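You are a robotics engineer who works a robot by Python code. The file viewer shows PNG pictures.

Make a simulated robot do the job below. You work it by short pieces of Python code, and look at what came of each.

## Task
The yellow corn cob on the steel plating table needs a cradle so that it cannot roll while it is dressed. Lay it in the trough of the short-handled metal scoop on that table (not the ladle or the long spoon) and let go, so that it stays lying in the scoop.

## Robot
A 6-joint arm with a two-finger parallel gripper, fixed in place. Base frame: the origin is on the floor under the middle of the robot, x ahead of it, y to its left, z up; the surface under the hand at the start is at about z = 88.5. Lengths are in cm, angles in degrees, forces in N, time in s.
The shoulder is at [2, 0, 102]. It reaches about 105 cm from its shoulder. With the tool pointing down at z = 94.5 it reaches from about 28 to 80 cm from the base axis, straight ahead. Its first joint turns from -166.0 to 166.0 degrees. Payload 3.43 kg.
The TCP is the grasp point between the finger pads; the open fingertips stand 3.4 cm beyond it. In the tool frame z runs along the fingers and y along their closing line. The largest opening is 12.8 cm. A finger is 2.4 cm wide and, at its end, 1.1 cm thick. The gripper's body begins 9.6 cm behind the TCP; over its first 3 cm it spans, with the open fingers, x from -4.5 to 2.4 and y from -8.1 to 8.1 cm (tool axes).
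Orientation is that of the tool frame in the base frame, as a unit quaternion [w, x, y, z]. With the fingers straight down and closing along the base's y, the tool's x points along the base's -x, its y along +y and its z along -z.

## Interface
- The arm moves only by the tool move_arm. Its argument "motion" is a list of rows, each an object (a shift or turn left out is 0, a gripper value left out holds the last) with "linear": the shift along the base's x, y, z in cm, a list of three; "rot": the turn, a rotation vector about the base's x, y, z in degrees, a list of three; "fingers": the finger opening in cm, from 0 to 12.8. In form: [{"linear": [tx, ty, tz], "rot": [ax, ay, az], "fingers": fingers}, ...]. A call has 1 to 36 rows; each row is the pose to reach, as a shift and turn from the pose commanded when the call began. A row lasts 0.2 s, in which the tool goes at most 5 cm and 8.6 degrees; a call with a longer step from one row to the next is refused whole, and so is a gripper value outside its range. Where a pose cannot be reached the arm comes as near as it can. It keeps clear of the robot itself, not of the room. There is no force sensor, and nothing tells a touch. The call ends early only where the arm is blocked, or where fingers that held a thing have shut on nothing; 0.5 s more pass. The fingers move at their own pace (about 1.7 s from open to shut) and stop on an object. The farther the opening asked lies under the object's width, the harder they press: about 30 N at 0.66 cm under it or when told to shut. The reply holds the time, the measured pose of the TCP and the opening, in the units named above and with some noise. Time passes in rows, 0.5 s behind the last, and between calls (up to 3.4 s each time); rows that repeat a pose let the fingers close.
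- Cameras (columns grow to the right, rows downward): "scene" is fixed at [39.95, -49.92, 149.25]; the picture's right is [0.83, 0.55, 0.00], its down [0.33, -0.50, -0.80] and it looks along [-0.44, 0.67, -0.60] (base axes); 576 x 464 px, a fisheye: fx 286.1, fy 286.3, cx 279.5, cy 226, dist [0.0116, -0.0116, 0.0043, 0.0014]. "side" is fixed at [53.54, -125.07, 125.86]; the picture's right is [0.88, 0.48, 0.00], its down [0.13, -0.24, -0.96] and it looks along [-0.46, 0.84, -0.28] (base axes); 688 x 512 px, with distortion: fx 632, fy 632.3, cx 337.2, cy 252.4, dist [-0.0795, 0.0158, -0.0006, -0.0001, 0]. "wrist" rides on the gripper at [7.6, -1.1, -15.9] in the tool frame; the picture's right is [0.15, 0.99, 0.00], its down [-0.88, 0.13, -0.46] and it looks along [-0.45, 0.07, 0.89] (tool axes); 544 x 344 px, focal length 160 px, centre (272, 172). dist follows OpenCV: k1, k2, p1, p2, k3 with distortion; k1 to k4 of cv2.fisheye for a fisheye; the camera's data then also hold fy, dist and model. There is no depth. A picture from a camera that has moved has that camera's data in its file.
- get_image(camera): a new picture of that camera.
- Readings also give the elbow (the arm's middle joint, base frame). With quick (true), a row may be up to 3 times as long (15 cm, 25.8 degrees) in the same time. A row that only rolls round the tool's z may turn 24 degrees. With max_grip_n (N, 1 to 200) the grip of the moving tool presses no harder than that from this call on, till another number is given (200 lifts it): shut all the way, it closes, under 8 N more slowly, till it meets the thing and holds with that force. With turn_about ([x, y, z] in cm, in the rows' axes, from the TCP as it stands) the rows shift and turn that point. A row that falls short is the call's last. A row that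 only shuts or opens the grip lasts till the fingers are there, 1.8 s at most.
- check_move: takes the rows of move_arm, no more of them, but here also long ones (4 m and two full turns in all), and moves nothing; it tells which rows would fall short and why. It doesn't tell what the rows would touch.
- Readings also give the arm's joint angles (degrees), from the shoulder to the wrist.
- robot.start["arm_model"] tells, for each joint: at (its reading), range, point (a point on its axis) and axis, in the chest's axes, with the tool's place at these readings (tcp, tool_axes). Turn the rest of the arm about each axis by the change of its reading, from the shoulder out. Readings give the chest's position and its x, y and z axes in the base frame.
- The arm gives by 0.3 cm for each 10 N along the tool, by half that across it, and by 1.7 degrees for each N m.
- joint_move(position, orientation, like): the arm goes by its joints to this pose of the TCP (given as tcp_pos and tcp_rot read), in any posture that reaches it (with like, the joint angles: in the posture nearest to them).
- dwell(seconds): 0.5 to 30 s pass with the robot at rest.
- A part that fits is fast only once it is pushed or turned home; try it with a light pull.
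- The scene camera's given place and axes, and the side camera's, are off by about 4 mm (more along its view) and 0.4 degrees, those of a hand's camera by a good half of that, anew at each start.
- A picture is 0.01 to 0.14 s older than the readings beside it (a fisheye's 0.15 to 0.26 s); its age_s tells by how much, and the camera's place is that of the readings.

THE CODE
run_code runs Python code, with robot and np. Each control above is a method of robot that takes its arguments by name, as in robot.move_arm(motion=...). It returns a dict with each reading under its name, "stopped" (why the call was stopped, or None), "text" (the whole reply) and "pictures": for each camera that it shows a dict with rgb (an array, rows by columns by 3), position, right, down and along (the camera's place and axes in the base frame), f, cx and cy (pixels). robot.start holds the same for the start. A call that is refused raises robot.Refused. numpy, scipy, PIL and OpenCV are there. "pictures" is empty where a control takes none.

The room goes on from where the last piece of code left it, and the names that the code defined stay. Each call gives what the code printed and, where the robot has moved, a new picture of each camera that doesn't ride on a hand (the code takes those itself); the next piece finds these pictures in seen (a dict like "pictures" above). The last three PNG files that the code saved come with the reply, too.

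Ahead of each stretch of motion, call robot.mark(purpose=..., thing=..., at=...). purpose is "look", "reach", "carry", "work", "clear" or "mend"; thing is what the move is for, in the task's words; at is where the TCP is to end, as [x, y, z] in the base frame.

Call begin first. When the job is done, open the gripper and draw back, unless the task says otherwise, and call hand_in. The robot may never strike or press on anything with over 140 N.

Request:
begin()

```text
The code runs in /workdir/runs/start0.
time_s: 0.0
tcp_pos: [25.69, -38.47, 115.03]
tcp_rot: [0.0, 0.0, 1.0, 0.0]
finger_gap: 12.8
joint angles: [58.4, 1.2, 0.0, 96.4, 0.0, 82.3, -58.4]
elbow: [4.8, -4.2, 141.78]
chest position: [0.06, -0.04, 101.8]
chest axes: [[1.0, 0.0004, -0.0001], [-0.0004, 1.0, 0.0], [0.0001, 0.0, 1.0]]
at 0 s; pictures: scene, side
```

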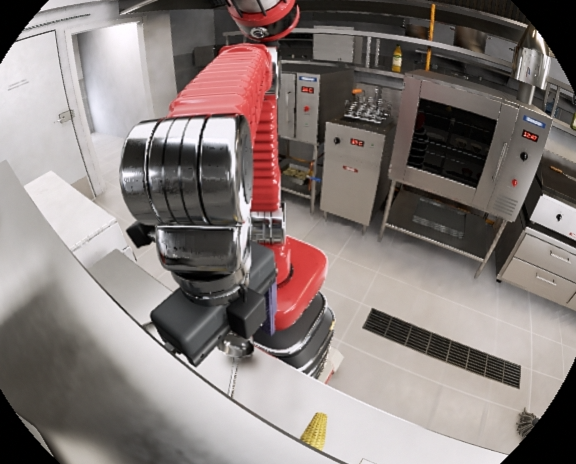

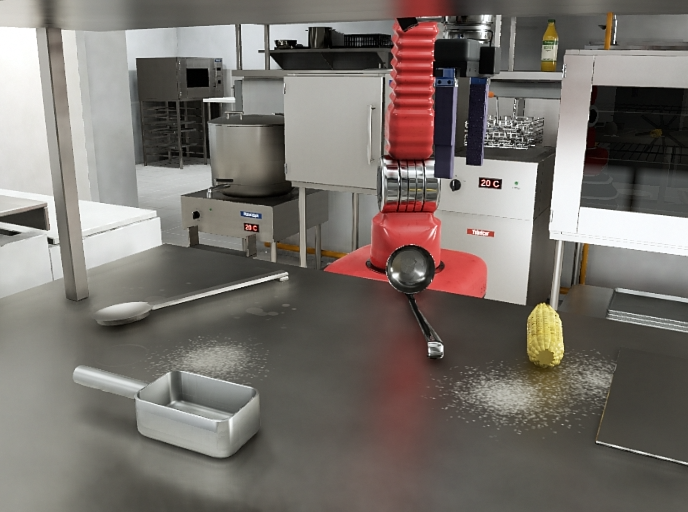

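```python
from PIL import Image
import cv2, json
print({k:(v if k not in('pictures',) else list(v.keys())) for k,v in robot.start.items()})
P={}
for c in ['scene','side','wrist']:
    r=robot.get_image(camera=c)
    p=r['pictures'][c]; P[c]=p
    print(c,{k:v for k,v in p.items() if k!='rgb'})
    im=Image.fromarray(p['rgb']); im.resize((im.width*2,im.height*2),Image.LANCZOS).save(f'{c}0.png')
```

```text
{'stopped': None, 'text': 'time_s: 0.0\ntcp_pos: [25.69, -38.47, 115.03]\ntcp_rot: [0.0, 0.0, 1.0, 0.0]\nfinger_gap: 12.8\njoint angles: [58.4, 1.2, 0.0, 96.4, 0.0, 82.3, -58.4]\nelbow: [4.8, -4.2, 141.78]\nchest position: [0.06, -0.04, 101.8]\nchest axes: [[1.0, 0.0004, -0.0001], [-0.0004, 1.0, 0.0], [0.0001, 0.0, 1.0]]', 'time_s': 0.0, 'tcp_pos': [25.69, -38.47, 115.03], 'tcp_rot': [0.0, 0.0, 1.0, 0.0], 'finger_gap': 12.8, 'joint angles': [58.4, 1.2, 0.0, 96.4, 0.0, 82.3, -58.4], 'elbow': [4.8, -4.2, 141.78], 'chest position': [0.06, -0.04, 101.8], 'chest axes': [[1.0, 0.0004, -0.0001], [-0.0004, 1.0, 0.0], [0.0001, 0.0, 1.0]], 'pictures': ['scene', 'wrist', 'side'], 'arm_model': {'at': [58.37, 1.25, 0.0, 96.45, -0.01, 82.3, -58.37], 'range': [[-164.0, 164.0], [-84.0, 118.0], [0.0, 0.0], [2.0, 147.0], [-164.0, 164.0], [-115.0, 115.0], [-172.0, 172.0]], 'point': [[1.99, 0.0, -17.35], [1.99, 0.0, 0.15], [2.12, -0.22, 12.1], [4.53, -4.15, 39.89], [11.49, -15.45, 42.14], [25.69, -38.49, 38.49], [25.69, -38.49, 31.49]], 'axis': [[0.0001, 0.0, -1.0], [0.8515, 0.5244, 0.0001], [0.0, 0.0, 0.0], [0.8515, 0.5244, 0.0001], [0.5197, -0.8438, -0.1338], [0.8515, 0.5244, -0.0001], [0.0, -0.0003, -1.0]], 'slides': [False, False, False, False, False, False, False], 'tcp': [25.69, -38.5, 13.39], 'tool_axes': [[-1.0, -0.0001, 0.0], [-0.0001, 1.0, -0.0003], [0.0, -0.0003, -1.0]]}}
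scene {'position': array([ 39.95, -49.92, 149.25]), 'right': array([0.8341, 0.5516, 0.    ]), 'down': array([ 0.3319, -0.5019, -0.7987]), 'along': array([-0.4406,  0.6662, -0.6017]), 'f': 286.1, 'cx': 279.5, 'cy': 226.0, 'fy': 286.3, 'dist': array([ 0.0116, -0.0116,  0.0043,  0.0014]), 'model': 'fisheye', 'age_s': 0.22}
side {'position': array([  53.54, -125.07,  125.86]), 'right': array([0.8779, 0.4789, 0.    ]), 'down': array([ 0.1331, -0.2439, -0.9606]), 'along': array([-0.46  ,  0.8433, -0.2779]), 'f': 632.0, 'cx': 337.2, 'cy': 252.4, 'fy': 632.3, 'dist': array([-0.0795,  0.0158, -0.0006, -0.0001,  0.    ]), 'model': 'radial', 'age_s': 0.123}
wrist {'position': array([ 18.01, -39.61, 130.99]), 'right': array([-1.457e-01,  9.894e-01,  3.000e-04]), 'down': array([0.8805, 0.1296, 0.4561]), 'along': array([ 0.4512,  0.0668, -0.89  ]), 'f': 160.3, 'cx': 272.0, 'cy': 172.0, 'age_s': 0.139}
at 0 s; pictures: scene0.png, side0.png, wrist0.png
```

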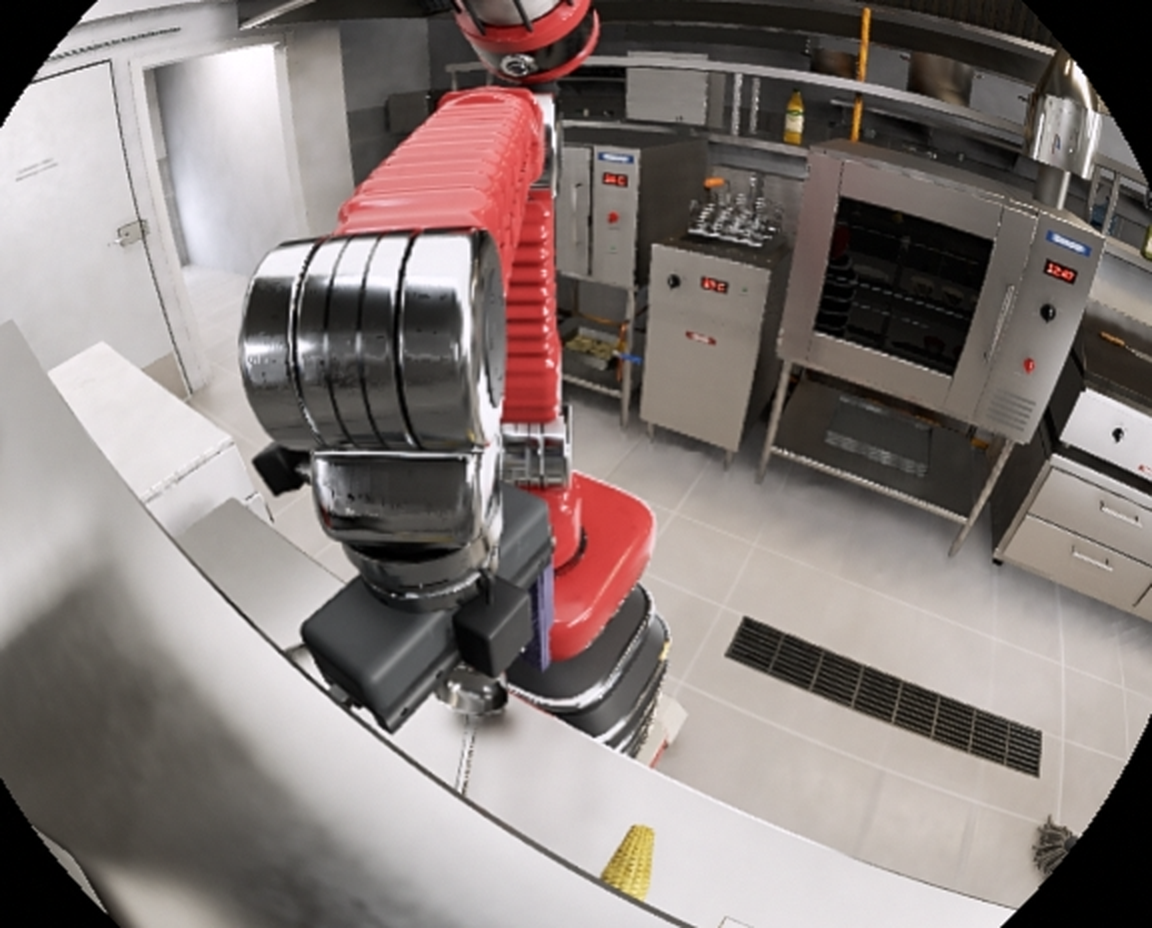

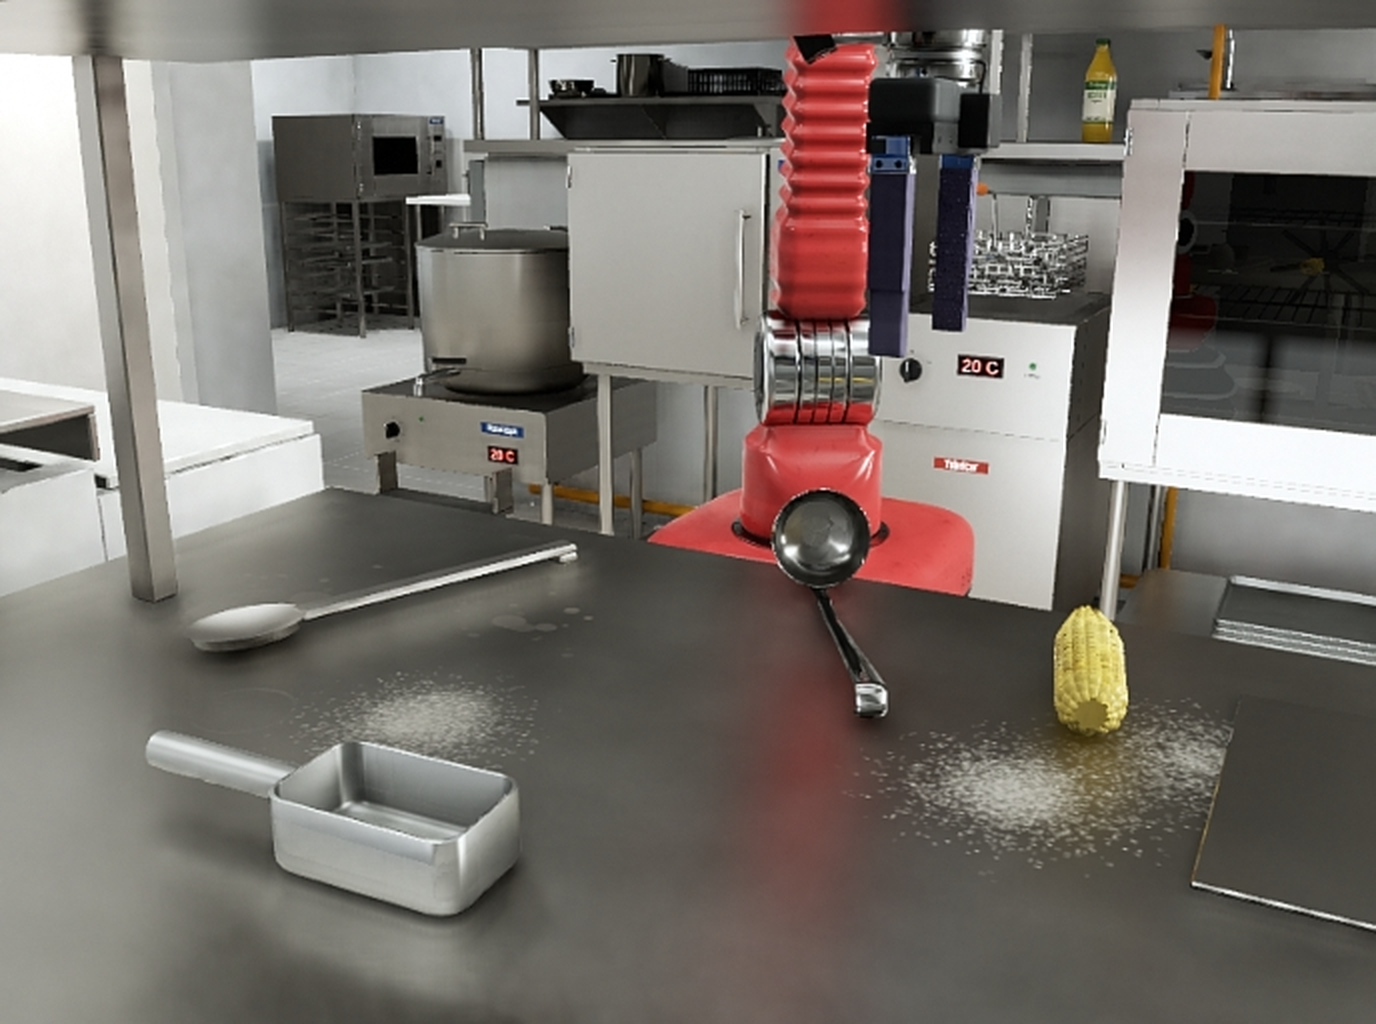

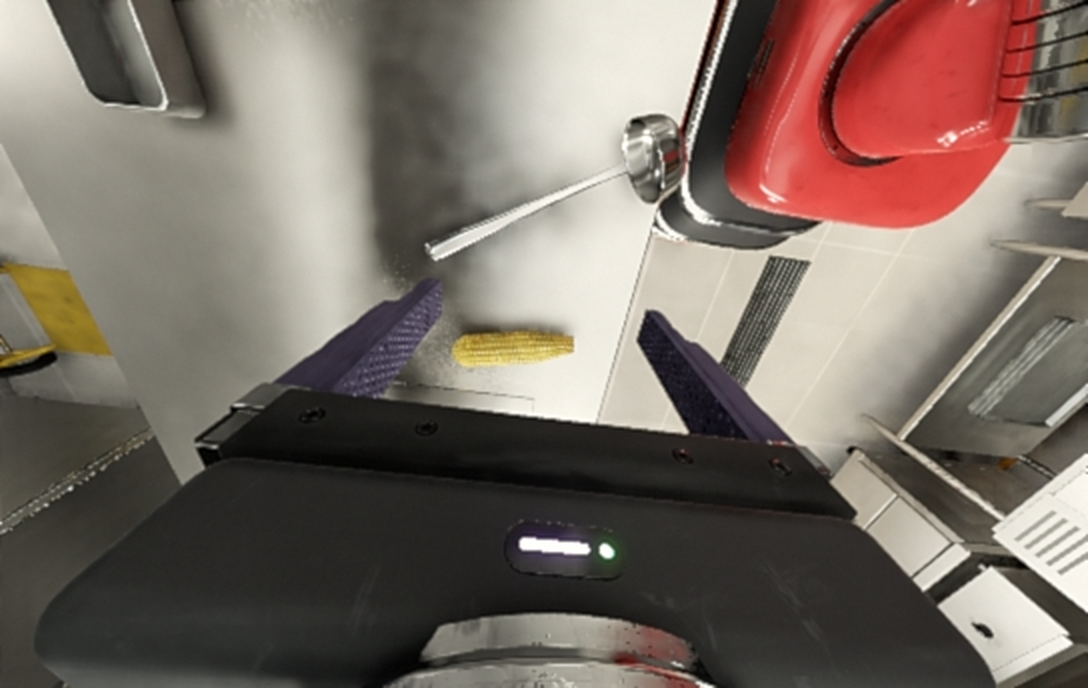

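```python
def ray(p,u,v):
    K=np.array([[p['f'],0,p['cx']],[0,p.get('fy',p['f']),p['cy']],[0,0,1.]])
    pt=np.array([[[u,v]]],float)
    if p.get('model')=='fisheye': x,y=cv2.fisheye.undistortPoints(pt,K,np.array(p['dist']))[0,0]
    elif 'dist' in p: x,y=cv2.undistortPoints(pt,K,np.array(p['dist']))[0,0]
    else: x,y=(u-p['cx'])/p['f'],(v-p['cy'])/p['f']
    d=x*p['right']+y*p['down']+p['along']; return np.array(p['position']),d/np.linalg.norm(d)
def proj(p,X):
    X=np.atleast_2d(np.array(X,float))-p['position']
    C=np.stack([X@p['right'],X@p['down'],X@p['along']],1)
    K=np.array([[p['f'],0,p['cx']],[0,p.get('fy',p['f']),p['cy']],[0,0,1.]])
    if p.get('model')=='fisheye': return cv2.fisheye.projectPoints(C[None],np.zeros(3),np.zeros(3),K,np.array(p['dist']))[0][0]
    return cv2.projectPoints(C,np.zeros(3),np.zeros(3),K,np.array(p.get('dist',np.zeros(5))))[0][:,0]
def onz(p,u,v,z):
    o,d=ray(p,u,v); return o+d*(z-o[2])/d[2]
def tri(*rs):
    A=np.zeros((3,3));b=np.zeros(3)
    for o,d in rs:
        M=np.eye(3)-np.outer(d,d);A+=M;b+=M@o
    X=np.linalg.solve(A,b); return X,[round(float(np.linalg.norm(np.cross(X-o,d))),2) for o,d in rs]
from PIL import ImageDraw
def crop(p,box,s,name,pts=None,lines=None,step=10):
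    im=Image.fromarray(p['rgb']).crop(box); im=im.resize((im.width*s,im.height*s),Image.BICUBIC)
    d=ImageDraw.Draw(im)
    for u in range((box[0]//step+1)*step,box[2],step):
        x=(u-box[0]+.5)*s; d.line([x,0,x,8],fill=(0,255,255)); d.text((x-8,9),str(u),fill=(0,255,255))
    for v in range((box[1]//step+1)*step,box[3],step):
        y=(v-box[1]+.5)*s; d.line([0,y,8,y],fill=(0,255,255)); d.text((10,y-5),str(v),fill=(0,255,255))
    f=lambda q:((q[0]-box[0]+.5)*s,(q[1]-box[1]+.5)*s)
    if pts is not None:
        for q in pts:
            x,y=f(q); d.ellipse([x-2,y-2,x+2,y+2],fill=(255,0,0))
    if lines is not None:
        for L in lines: d.line([f(q) for q in L],fill=(255,0,255),width=1)
    im.save(name)
np.set_printoptions(precision=2,suppress=True)
crop(P['side'],(60,345,280,475),6,'a.png')
crop(P['wrist'],(0,0,130,80),8,'b.png')
crop(P['wrist'],(190,140,310,210),9,'c.png')
```

```text
at 0 s; pictures: a.png, b.png, c.png
```

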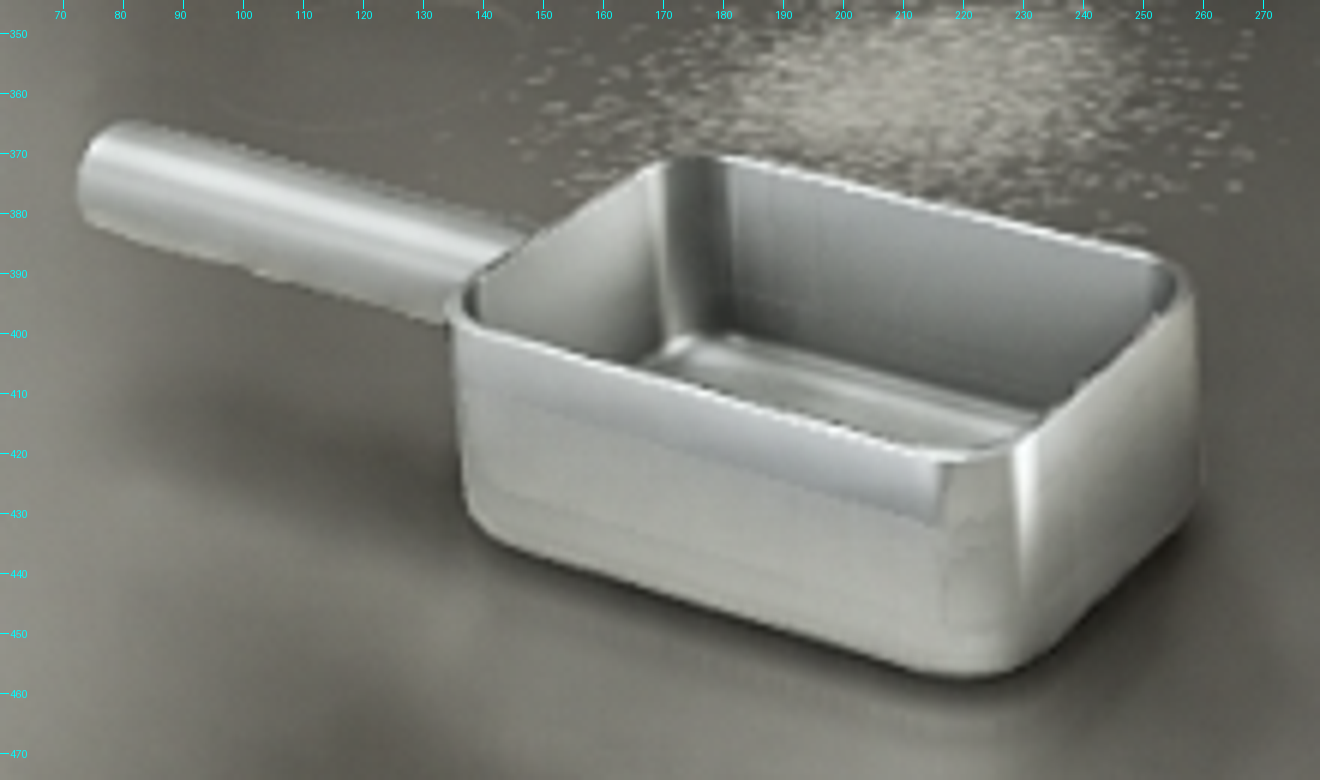

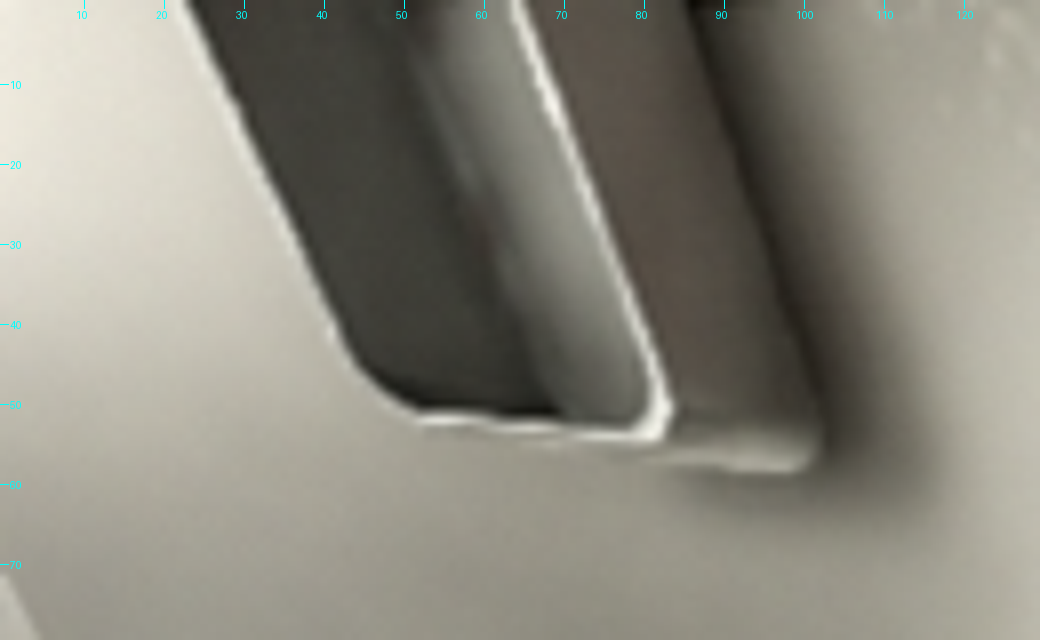

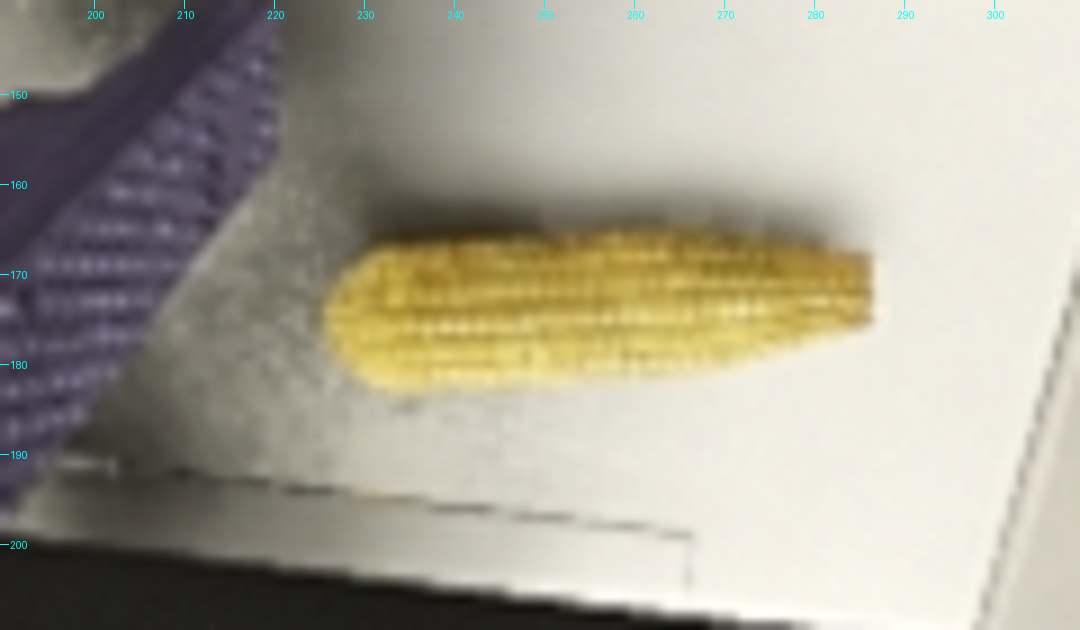

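```python
S,W,C=P['side'],P['wrist'],P['scene']
crop(S,(500,285,640,385),8,'a.png')
crop(C,(270,390,400,464),8,'b.png')
crop(S,(0,0,688,80),2,'c.png',step=40)
print('board corner',tri(ray(W,266,199),ray(S,619,349)), tri(ray(W,266,199),ray(S,619,349),ray(C,361.5,458)))
print('ladle end',tri(ray(W,214,126),ray(S,435.5,346)))
for z in (88.5,):
    print('cob',onz(W,225.5,175,z+2.3),onz(W,286.5,171.5,z+2.3),onz(W,245,165.5,z+2.3),onz(W,245,182.5,z+2.3))
    print('scoop bottom',[onz(S,*q,z) for q in [(143,435),(212,456),(232,454),(258,431)]])
    print('scoop bottom W',[onz(W,*q,z) for q in [(85,0),(101.5,50),(98,58.5)]])
    print('post',[onz(S,*q,z) for q in [(66,297),(77,301),(88,297)]])
    print('table edge',[onz(S,*q,z) for q in [(163,244),(325,271),(520,304),(687,332),(0,298)]])
    print('table edge W',[onz(W,*q,z) for q in [(298,210),(326,115),(0,72),(88,240)]])
for z in (93,93.5,94):
    print(z,'rim',[onz(S,*q,z) for q in [(140,399),(215,420.5),(232,417),(256,394),(251,387.5),(182,371),(168,372),(138,392)]])
    print(z,'rimW',[onz(W,*q,z) for q in [(22,0),(41,41),(53,52),(78,54),(81.5,47),(64,0)]])
```

```text
board corner (array([ 49.79, -36.84,  88.77]), [0.31, 0.31]) (array([ 49.81, -36.54,  88.73]), [0.48, 0.23, 0.33])
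ladle end (array([ 28.17, -52.33,  91.06]), [0.35, 0.35])
cob [ 41.26 -49.54  90.8 ] [ 37.64 -32.58  90.8 ] [ 37.48 -44.26  90.8 ] [ 42.93 -43.88  90.8 ]
scoop bottom [array([  7.15, -83.5 ,  88.5 ]), array([ 16.08, -82.85,  88.5 ]), array([ 17.63, -81.57,  88.5 ]), array([ 17.43, -76.74,  88.5 ])]
scoop bottom W [array([  8.04, -77.38,  88.5 ]), array([ 15.81, -76.84,  88.5 ]), array([ 17.52, -78.1 ,  88.5 ])]
post [array([-36.18, -58.58,  88.5 ]), array([-32.86, -58.97,  88.5 ]), array([-32.8 , -56.67,  88.5 ])]
table edge [array([-45.84, -24.48,  88.5 ]), array([ -4.18, -24.17,  88.5 ]), array([ 33.31, -24.29,  88.5 ]), array([ 58.73, -24.4 ,  88.5 ]), array([-45.96, -64.71,  88.5 ])]
table edge W [array([ 52.59, -25.59,  88.5 ]), array([ 21.61, -25.31,  88.5 ]), array([  23.4 , -100.83,   88.5 ]), array([  78.49, -101.43,   88.5 ])]
93 rim [array([  7.46, -83.64,  93.  ]), array([ 17.  , -83.08,  93.  ]), array([ 18.05, -81.73,  93.  ]), array([ 17.41, -76.77,  93.  ]), array([ 16.1 , -75.86,  93.  ]), array([  6.91, -76.54,  93.  ]), array([  5.69, -77.52,  93.  ]), array([  6.16, -82.64,  93.  ])]
93 rimW [array([ 10.68, -84.08,  93.  ]), array([ 16.25, -83.67,  93.  ]), array([ 17.74, -82.23,  93.  ]), array([ 17.37, -77.6 ,  93.  ]), array([ 16.11, -76.5 ,  93.  ]), array([  9.63, -76.95,  93.  ])]
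93.5 rim [array([  8.16, -84.27,  93.5 ]), array([ 17.56, -83.72,  93.5 ]), array([ 18.59, -82.39,  93.5 ]), array([ 17.96, -77.5 ,  93.5 ]), array([ 16.67, -76.61,  93.5 ]), array([  7.62, -77.28,  93.5 ]), array([  6.42, -78.25,  93.5 ]), array([  6.88, -83.29,  93.5 ])]
93.5 rimW [array([ 10.77, -83.5 ,  93.5 ]), array([ 16.28, -83.09,  93.5 ]), array([ 17.74, -81.67,  93.5 ]), array([ 17.38, -77.1 ,  93.5 ]), array([ 16.14, -76.02,  93.5 ]), array([  9.74, -76.46,  93.5 ])]
94 rim [array([  8.86, -84.9 ,  94.  ]), array([ 18.12, -84.36,  94.  ]), array([ 19.13, -83.05,  94.  ]), array([ 18.51, -78.24,  94.  ]), array([ 17.24, -77.36,  94.  ]), array([  8.33, -78.02,  94.  ]), array([  7.15, -78.97,  94.  ]), array([  7.6 , -83.94,  94.  ])]
94 rimW [array([ 10.87, -82.91,  94.  ]), array([ 16.3 , -82.51,  94.  ]), array([ 17.74, -81.11,  94.  ]), array([ 17.39, -76.6 ,  94.  ]), array([ 16.16, -75.53,  94.  ]), array([  9.85, -75.96,  94.  ])]
at 0 s; pictures: a.png, b.png, c.png
```

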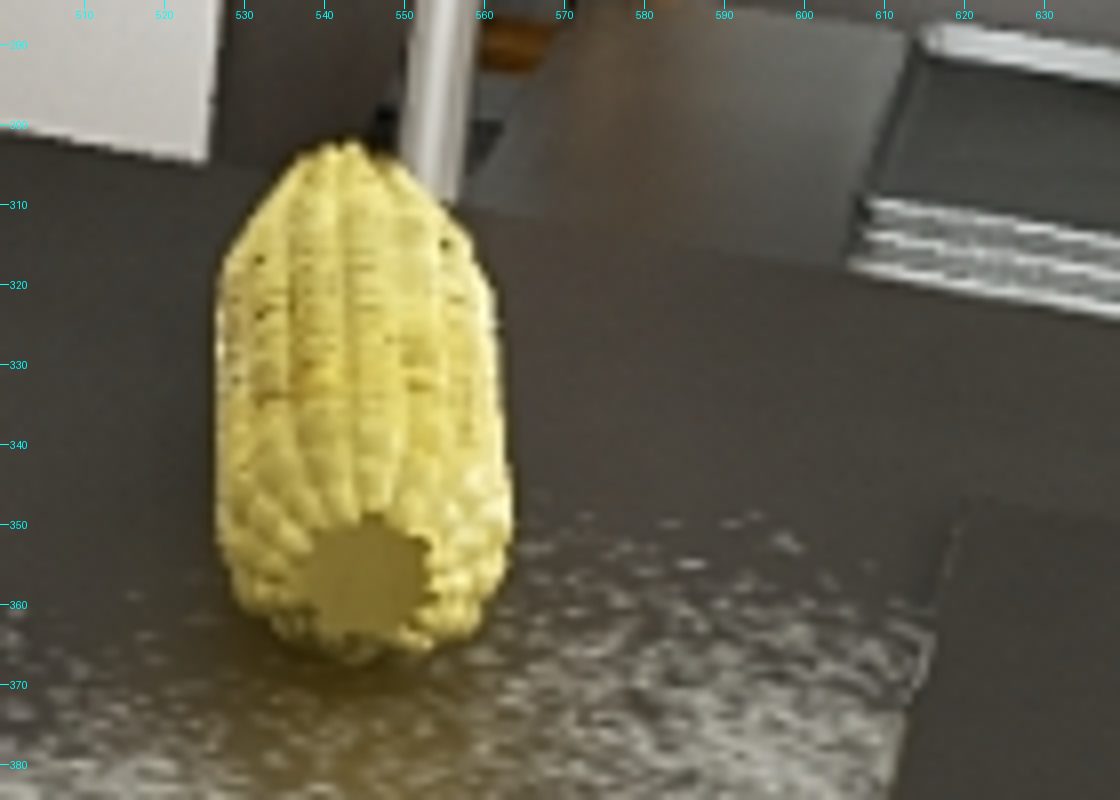

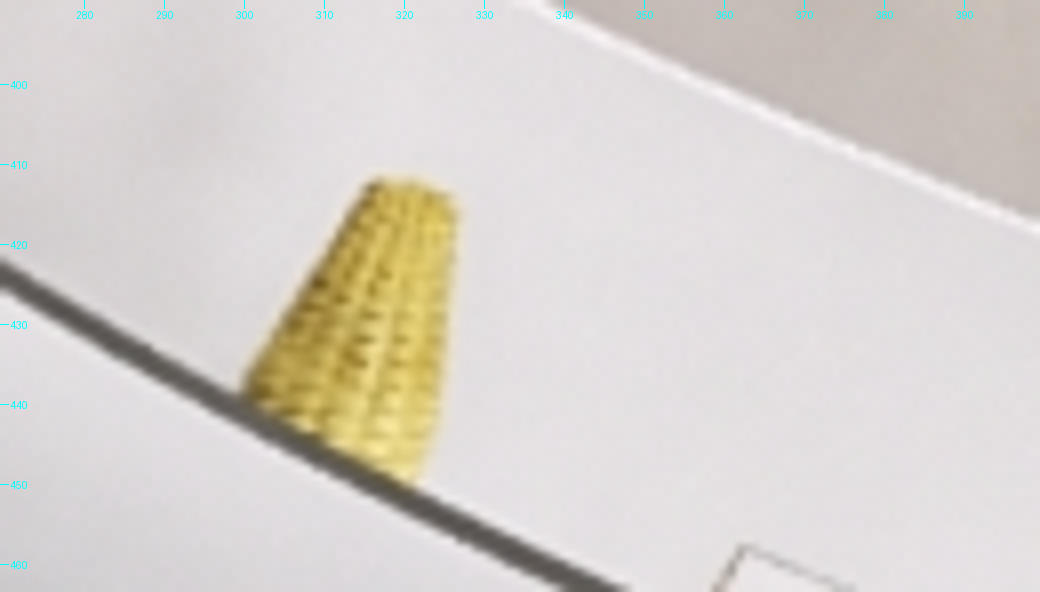

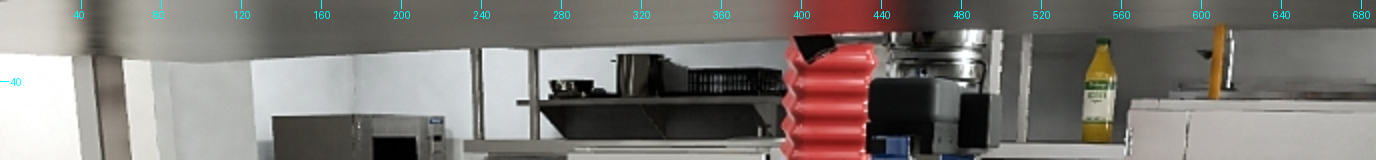

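```python
def yz(p,u,v):
    o,d=ray(p,u,v); return o[1:],d[1:]/np.linalg.norm(d[1:])
for q in [(300,440),(340,460.5),(271,422),(200,372),(100,281),(25,190)]:
    o,d=yz(C,*q); print('scene',q,np.degrees(np.arctan2(d[1],d[0])))
for q in [(300,442),(340,463),(271,425)]:
    o,d=yz(C,*q); print('scene inner',q,np.degrees(np.arctan2(d[1],d[0])))
for q in [(110,30.5),(200,25.5),(300,22),(380,18),(560,13),(680,12)]:
    o,d=yz(S,*q); print('side',q,np.degrees(np.arctan2(d[1],d[0])))
o1,d1=yz(C,300,440);o2,d2=yz(S,300,22)
t=np.linalg.solve(np.c_[d1,-d2],o2-o1);print('edge',o1+t[0]*d1)
# post top
for q in [(37,27),(46,27),(61,28)]:
    o,d=ray(S,*q); print(o+d*(-33-o[0])/d[0])
print('corner',onz(S,100,31,131.5),onz(S,0,26,131.5))
print('scene corner', [onz(C,7,160,z) for z in (132,134,136)])
print('cob tip',tri(ray(W,286.5,171.5),ray(C,321,413)))
print('cob butt',tri(ray(W,225.5,175),ray(S,545.5,356.5)))
```

```text
scene (300, 440) -79.37084344774483
scene (340, 460.5) -79.35355968149723
scene (271, 422) -79.19047824427315
scene (200, 372) -79.0370663312529
scene (100, 281) -79.18289402835322
scene (25, 190) -80.97083433304934
scene inner (300, 442) -79.70789509634403
scene inner (340, 463) -79.78097621129692
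scene inner (271, 425) -79.69487457399153
side (110, 30.5) 4.971837090091604
side (200, 25.5) 4.934878020345618
side (300, 22) 4.782717721384026
side (380, 18) 4.844309915840428
side (560, 13) 4.803273323294541
side (680, 12) 4.717909731266963
edge [-46.76 132.41]
[-33.   -60.54 132.67]
[-33.   -58.94 132.74]
[-33.  -56.2 132.7]
corner [-19.45 -60.45 131.5 ] [-19.24 -75.97 131.5 ]
scene corner [array([-53.05, -47.27, 132.  ]), array([-42.26, -47.57, 134.  ]), array([-31.48, -47.88, 136.  ])]
cob tip (array([ 37.79, -32.23,  90.74]), [0.34, 0.34])
cob butt (array([ 41.64, -49.35,  91.11]), [0.52, 0.52])
at 0 s; pictures: none, as the robot has not moved
```

```python
from scipy.spatial.transform import Rotation as Rot, Slerp
from scipy.optimize import least_squares
am=robot.start['arm_model']; ch=np.array(robot.start['chest position'])
q0=np.array(am['at']); pts0=np.array(am['point'])+ch; ax0=np.array(am['axis']); tcp0=np.array(am['tcp'])+ch; R0=np.array(am['tool_axes']).T
def fk(q):
    R=np.eye(3);t=np.zeros(3);Ps=[];As=[]
    for i in range(7):
        Ps.append(R@pts0[i]+t);As.append(R@ax0[i])
        if i==2: continue
        Ri=Rot.from_rotvec(ax0[i]/np.linalg.norm(ax0[i])*np.radians(q[i]-q0[i])).as_matrix()
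        t=R@(pts0[i]-Ri@pts0[i])+t;R=R@Ri
    return R@tcp0+t,R@R0,np.array(Ps),np.array(As)
idx=[0,1,3,4,5,6]; rng=np.array(am['range'])
def ik(p,R,qi):
    def f(x):
        q=np.zeros(7);q[idx]=x;a,b,_,_=fk(q)
        return np.r_[a-p,Rot.from_matrix(b@R.T).as_rotvec()*30]
    s=least_squares(f,np.clip(np.array(qi)[idx],rng[idx,0]+.01,rng[idx,1]-.01),bounds=(rng[idx,0],rng[idx,1]))
    q=np.zeros(7);q[idx]=s.x;return q,np.linalg.norm(s.fun)
def circ(c,a,r,n=40):
    a=a/np.linalg.norm(a);u=np.cross(a,[0.1,0.2,1.]);u/=np.linalg.norm(u);v=np.cross(a,u)
    t=np.linspace(0,2*np.pi,n);return c+r*(np.outer(np.cos(t),u)+np.outer(np.sin(t),v))
_,_,Ps,As=fk(q0)
L=[circ(Ps[5]+As[5]*k,As[5],4.2) for k in (-3.5,3.5)]+[circ(Ps[5]-As[4]*k,As[4],4.2) for k in (8,16,24,30)]+[circ(Ps[3]+As[3]*k,As[3],5) for k in (-5,5)]
crop(C,(90,0,380,380),3,'a.png',pts=proj(C,[W['position'],Ps[5],Ps[3]]),lines=[proj(C,l) for l in L],step=20)
crop(S,(370,0,520,230),4,'b.png',pts=proj(S,[W['position'],tcp0+[0,6.95,-3.55],tcp0+[0,-6.95,-3.55],Ps[1]]),step=20)
crop(C,(0,340,140,464),6,'c.png')
```

```text
at 0 s; pictures: a.png, b.png, c.png
```

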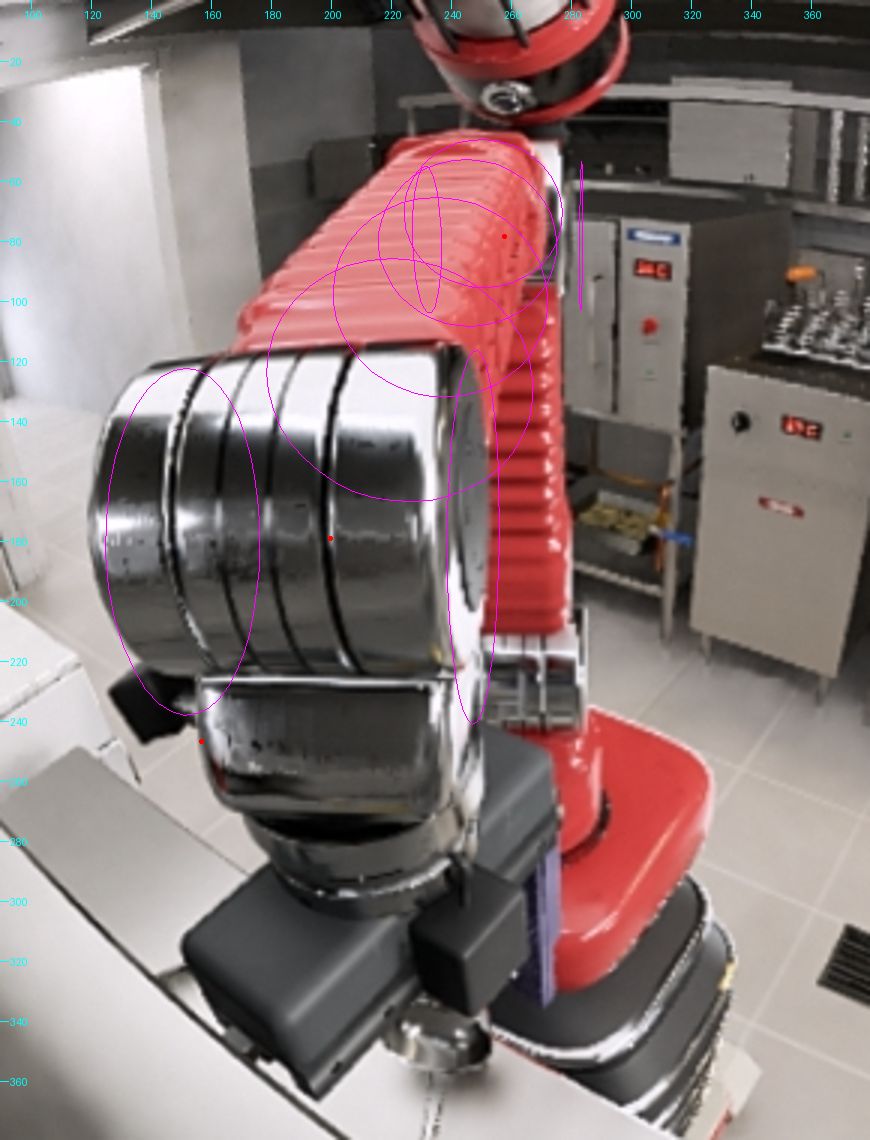

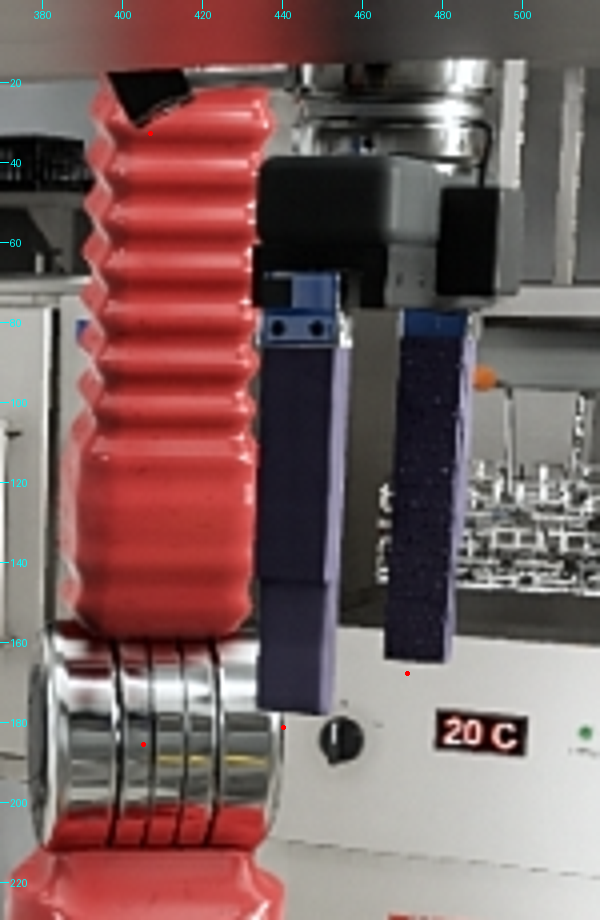

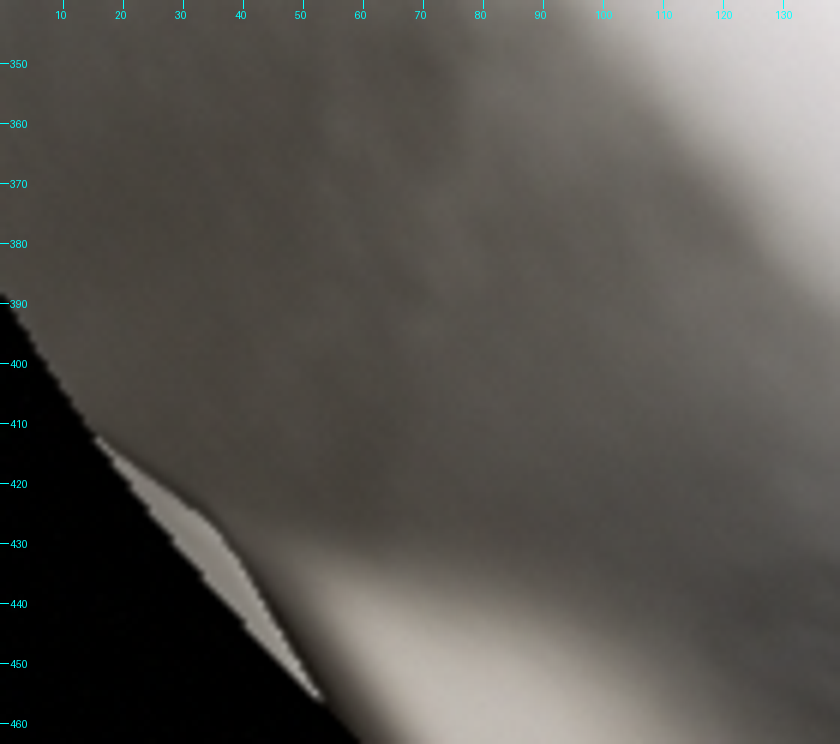

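```python
Z=np.array([0,0,1.])
def Rq(q): return Rot.from_quat([q[1],q[2],q[3],q[0]]).as_matrix()
def rv(a,deg): return Rot.from_rotvec(np.array(a,float)/np.linalg.norm(a)*np.radians(deg)).as_matrix()
def toolR(head,lean):
    d=np.array([np.cos(np.radians(head)),np.sin(np.radians(head)),0]);l=np.radians(lean)
    z=-np.cos(l)*Z+np.sin(l)*d;x=d*np.cos(l)+Z*np.sin(l);return np.c_[x,np.cross(z,x),z]
def dshelf(X):
    X=np.atleast_2d(X);dy=np.maximum(np.maximum(X[:,1]+46.6,-82-X[:,1]),0);dz=np.maximum(np.maximum(131.8-X[:,2],X[:,2]-136.5),0)
    return np.hypot(dy,dz)
def clear(q):
    p,R,Ps,As=fk(q)
    fore=np.array([Ps[5]-As[4]*k for k in np.arange(4,42,2)])
    hand=np.array([Ps[5]+R[:,2]*k for k in (4,8,11)])
    body=np.array([p+R@[x,y,z] for x in(-4.5,2.6) for y in(-8.5,8.5) for z in(-9.6,-15)])
    cam=p+R@[8.3,-1.1,-17.5]
    return np.array([dshelf(fore).min()-5.3,dshelf(Ps[5])[0]-5.8,min(dshelf(hand).min()-4.5,dshelf(body).min()),dshelf(cam)[0]-2.5])
def rows_of(poses,p0,Rs,fing=None):
    rows=[]
    for i,(p,R) in enumerate(poses):
        r={'linear':[float(v) for v in p-p0],'rot':[float(v) for v in np.degrees(Rot.from_matrix(R@Rs.T).as_rotvec())]}
        if fing is not None: r['fingers']=float(fing[i])
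        rows.append(r)
    return rows
def audit(poses,p0,Rs,q):
    pp,RR=p0,Rs
    for p,R in poses:
        q,e=ik(p,R,q)
        print(p,'step %.1f cm %.1f deg'%(np.linalg.norm(p-pp),np.degrees(Rot.from_matrix(R@RR.T).magnitude())),'q',np.round(q[idx]),'err %.2f'%e,'clear',np.round(clear(q),1));pp,RR=p,R
    return q
ss=lambda t:(lambda t:t*t*(3-2*t))(np.clip(t,0,1))
def bez(Pc,t):
    Pc=[np.array(p,float) for p in Pc]
    while len(Pc)>1: Pc=[a*(1-t)+b*t for a,b in zip(Pc,Pc[1:])]
    return Pc[0]
cmd_p=np.array(robot.start['tcp_pos']);cmd_R=Rq(robot.start['tcp_rot'])
pre=np.array([39.05,-38.6,101.8])
N=15
poses=[(bez([cmd_p,[33.5,-35.5,110.5],pre],ss(i/N)),toolR(180+(102.4-180)*ss(i/N),0)) for i in range(1,N+1)]
print(clear(q0)); qpre=audit(poses,cmd_p,cmd_R,q0)
rows=rows_of(poses,cmd_p,cmd_R,[8.5]*N)
print(robot.check_move(motion=rows)['text'])
```

```text
[6.94 3.12 1.61 4.46]
[ 25.89 -38.4  114.91] step 0.2 cm 1.0 deg q [ 58.   1.  97.  -0.  82. -57.] err 0.00 clear [7.  3.1 1.9 4.7]
[ 26.44 -38.2  114.58] step 0.7 cm 2.8 deg q [ 57.   1.  97.  -0.  81. -54.] err 0.00 clear [7.  3.2 2.2 5.4]
[ 27.29 -37.92 114.04] step 1.0 cm 4.3 deg q [ 56.   2.  97.  -0.  81. -48.] err 0.00 clear [7.1 3.3 2.8 6.3]
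[ 28.36 -37.61 113.31] step 1.3 cm 5.5 deg q [ 55.   2.  98.  -0.  80. -41.] err 0.00 clear [7.2 3.4 3.5 7.4]
[ 29.59 -37.34 112.4 ] step 1.6 cm 6.5 deg q [ 54.   3.  98.  -0.  79. -33.] err 0.00 clear [7.2 3.5 4.4 8.7]
[ 30.91 -37.13 111.32] step 1.7 cm 7.2 deg q [ 52.   4.  99.  -0.  77. -25.] err 0.00 clear [ 7.3  3.7  5.  10.2]
[ 32.26 -37.03 110.11] step 1.8 cm 7.6 deg q [ 51.   6.  99.  -0.  76. -16.] err 0.00 clear [ 7.3  3.8  5.1 11.6]
[ 33.6  -37.04 108.79] step 1.9 cm 7.7 deg q [50.  7. 99. -0. 74. -7.] err 0.00 clear [ 7.2  3.8  5.3 12.9]
[ 34.86 -37.17 107.41] step 1.9 cm 7.6 deg q [49.  9. 99. -0. 73.  2.] err 0.00 clear [ 7.   3.6  5.5 14.1]
[ 36.02 -37.4  106.03] step 1.8 cm 7.2 deg q [48. 11. 98. -0. 71. 10.] err 0.00 clear [ 6.7  3.4  5.8 15.2]
[ 37.03 -37.7  104.72] step 1.7 cm 6.5 deg q [47. 12. 98.  0. 70. 17.] err 0.00 clear [ 6.4  3.3  6.2 16. ]
[ 37.87 -38.02 103.56] step 1.5 cm 5.5 deg q [47. 14. 98.  0. 68. 23.] err 0.00 clear [ 6.1  3.3  6.7 16.7]
[ 38.51 -38.31 102.64] step 1.2 cm 4.3 deg q [46. 15. 97.  0. 68. 27.] err 0.00 clear [ 6.   3.4  7.1 17.3]
[ 38.91 -38.52 102.02] step 0.8 cm 2.8 deg q [46. 16. 97.  0. 67. 30.] err 0.00 clear [ 5.9  3.5  7.4 17.6]
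[ 39.05 -38.6  101.8 ] step 0.3 cm 1.0 deg q [46. 16. 97.  0. 67. 31.] err 0.00 clear [ 5.9  3.6  7.5 17.7]
every row is in reach
at 0 s; pictures: scene, side
```

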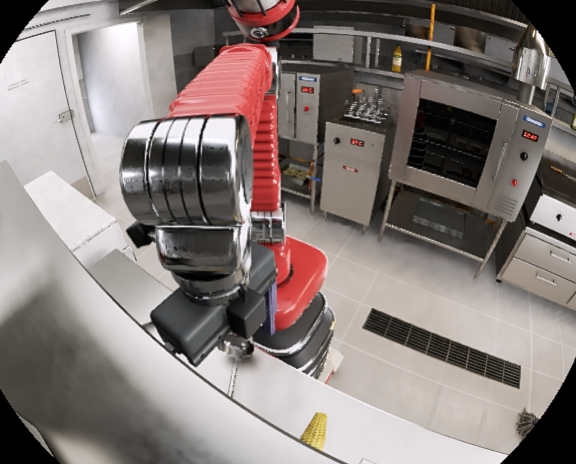

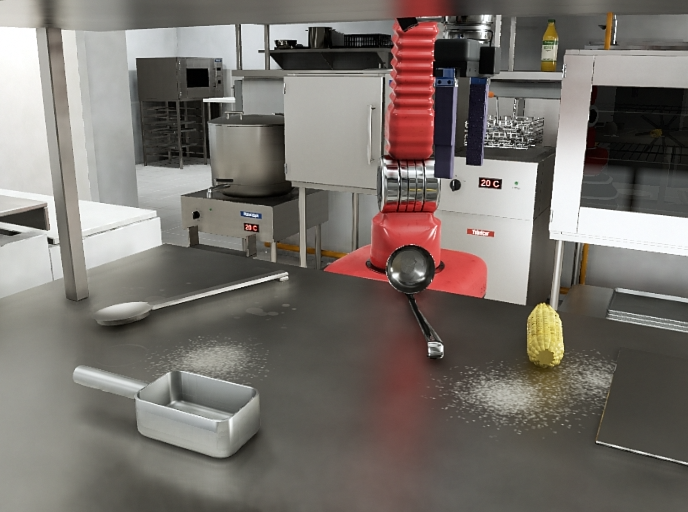

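```python
robot.mark(purpose='reach',thing='yellow corn cob',at=[39.3,-39.6,93.2])
r=robot.move_arm(motion=rows); print(r['text']); cmd_p,cmd_R=poses[-1]
W1=robot.get_image(camera='wrist')['pictures']['wrist']
crop(W1,(0,0,544,344),2,'a.png',step=40)
crop(W1,(200,70,330,220),7,'b.png',pts=proj(W1,[[41.45,-49.6,90.9],[37.7,-32.5,90.75]]))
```

```text
time_s: 4.1
tcp_pos: [39.1, -38.7, 101.97]
tcp_rot: [-0.002, 0.627, 0.779, -0.001]
finger_gap: 8.52
joint angles: [46.1, 16.5, 0.0, 96.3, -0.2, 67.4, 31.5]
elbow: [12.54, -10.87, 139.01]
joints allow a turn about the tool's z of: [140.0, -200.0]
chest position: [0.07, -0.04, 101.8]
chest axes: [[1.0, 0.0003, -0.0002], [-0.0003, 1.0, 0.0], [0.0002, 0.0, 1.0]]
at 4 s; pictures: scene, side, a.png, b.png
```

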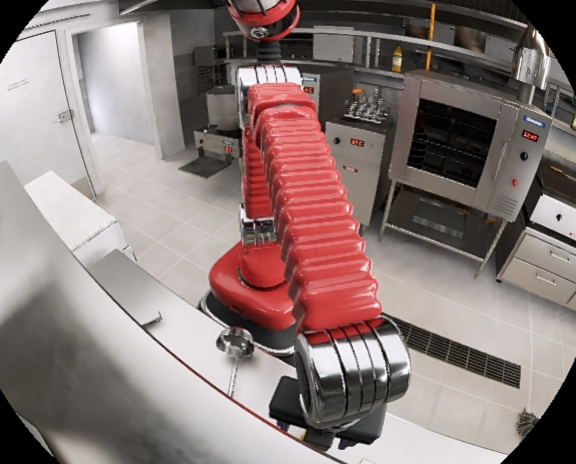

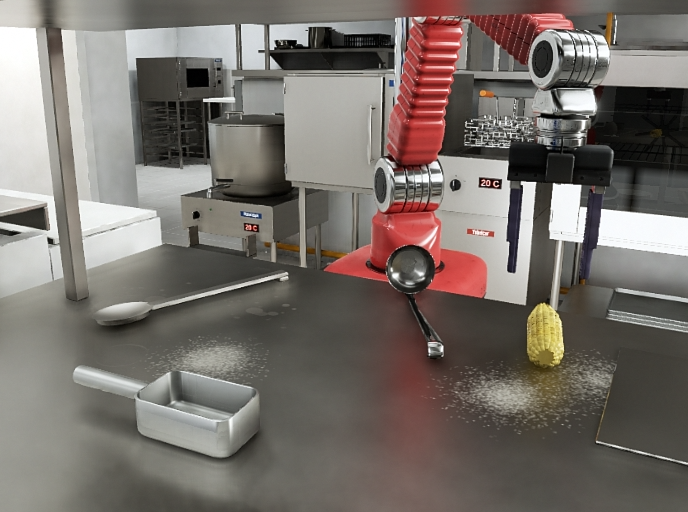

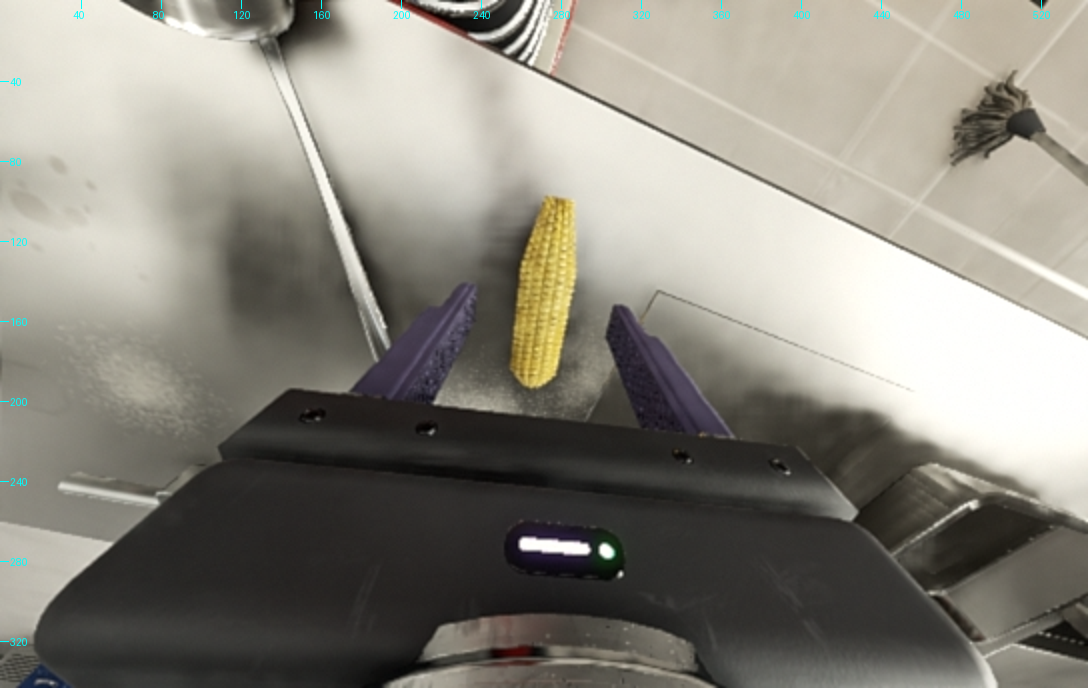

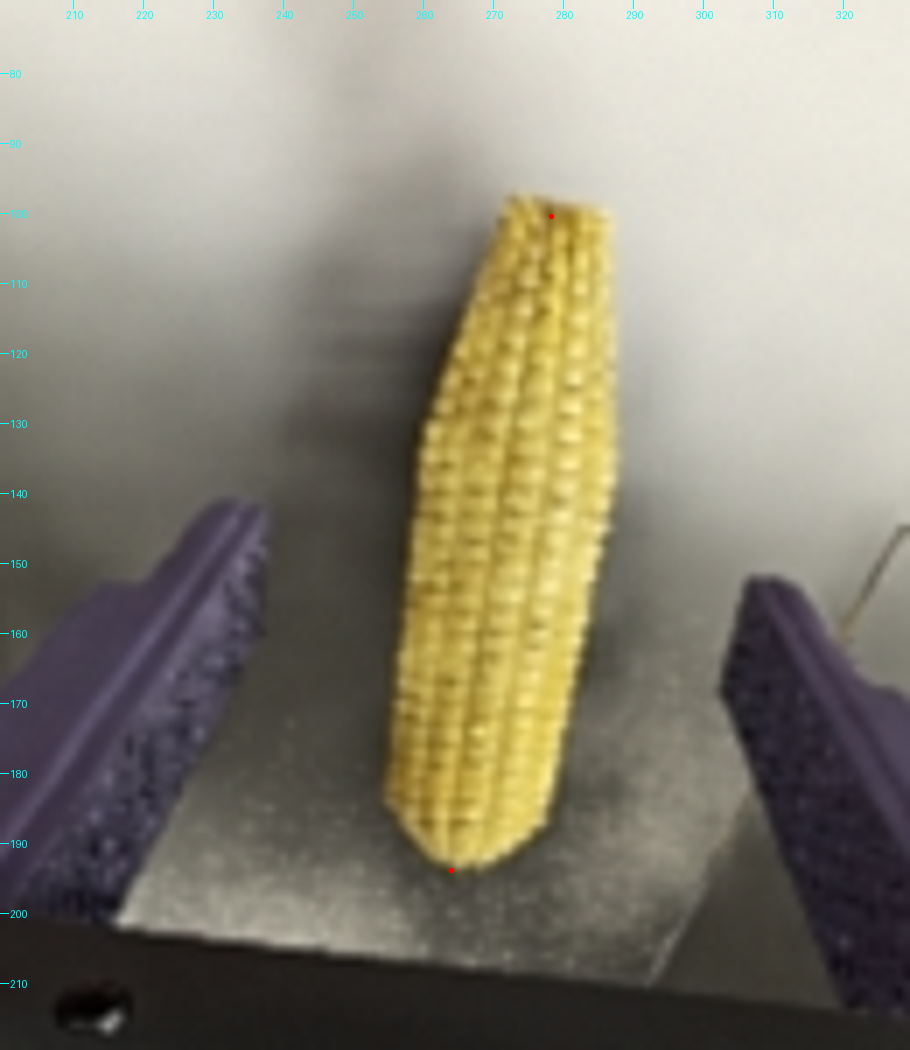

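```python
S1=seen['side'];C1=seen['scene']
def avg(cam,n=5):
    ps=[robot.get_image(camera=cam)['pictures'][cam] for _ in range(n)]
    p=dict(ps[0]);p['rgb']=np.mean([x['rgb'] for x in ps],0).round().astype(np.uint8)
    for k in('position','right','down','along'): p[k]=np.mean([x[k] for x in ps],0)
    return p
W1=avg('wrist');print(W1['position'])
print('board corner',tri(ray(W,266,199),ray(W1,328.3,144.8)),onz(W1,328.3,144.8,88.7),onz(W,266,199,88.7))
print('edge',[onz(W1,*q,88.5) for q in [(280,39.5),(400,98),(540,167)]])
def ymask(p):
    a=p['rgb'].astype(float);return (a[...,0]+a[...,1])/2-a[...,2]
def profile(p,B,d,z):
    from scipy.ndimage import map_coordinates
    a=p['rgb'].astype(float);m=((a[...,0]+a[...,1])/2-a[...,2])/((a[...,0]+a[...,1])/2+20)
    n=np.cross(d,Z);out=[]
    for s in np.arange(-.5,18.1,.75):
        w=np.arange(-4,4,.02);X=B+s*d+np.outer(w,n);X[:,2]=z;uv=proj(p,X)
        v=map_coordinates(m,[uv[:,1],uv[:,0]],order=1)>0.3
        if v.any(): out.append((s,(w[v].max()+w[v].min())/2,w[v].max()-w[v].min()))
    return np.array(out)
B=np.array([41.45,-49.6,90.8]);d=np.array([-0.2147,0.9767,0])
print(profile(W1,B,d,90.8))
print('tip',tri(ray(W,286.5,171.5),ray(W1,279,98.3)))
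tp=np.array(r['tcp_pos']);tR=Rq(r['tcp_rot'])
ft=lambda tp,tR,g:[tp+tR@[x,s*y,3.4] for s in(-1,1) for x in(-1.2,1.2) for y in(g/2,g/2+1.1)]
crop(W1,(200,120,340,200),8,'a.png',pts=proj(W1,ft(tp,tR,8.5)))
crop(S1,(490,230,620,380),6,'b.png',pts=proj(S1,ft(tp,tR,8.5)))
crop(W1,(10,215,130,275),9,'c.png')
```

```text
[ 36.43 -31.52 117.88]
board corner (array([ 50.08, -36.67,  87.59]), [0.26, 0.26]) [ 49.4  -36.29  88.7 ] [ 49.47 -36.93  88.7 ]
edge [array([ 35.03, -25.01,  88.5 ]), array([ 56.53, -25.03,  88.5 ]), array([ 91.38, -25.17,  88.5 ])]
[[ 0.25  0.08  1.92]
 [ 1.    0.24  3.56]
 [ 1.75  0.22  4.44]
 [ 2.5   0.19  4.9 ]
 [ 3.25  0.18  4.92]
 [ 4.    0.13  4.94]
 [ 4.75  0.12  4.92]
 [ 5.5   0.15  4.94]
 [ 6.25  0.14  5.04]
 [ 7.    0.16  5.08]
 [ 7.75  0.15  5.02]
 [ 8.5   0.08  4.96]
 [ 9.25 -0.01  4.9 ]
 [10.   -0.02  4.8 ]
 [10.75 -0.01  4.78]
 [11.5  -0.01  4.94]
 [12.25 -0.05  4.82]
 [13.   -0.01  4.5 ]
 [13.75 -0.05  4.18]
 [14.5  -0.05  3.82]
 [15.25  0.01  3.42]
 [16.    0.03  2.9 ]
 [16.75  0.07  2.62]
 [17.5   0.11  2.22]]
tip (array([ 37.78, -32.35,  90.35]), [0.17, 0.17])
at 4 s; pictures: a.png, b.png, c.png
```

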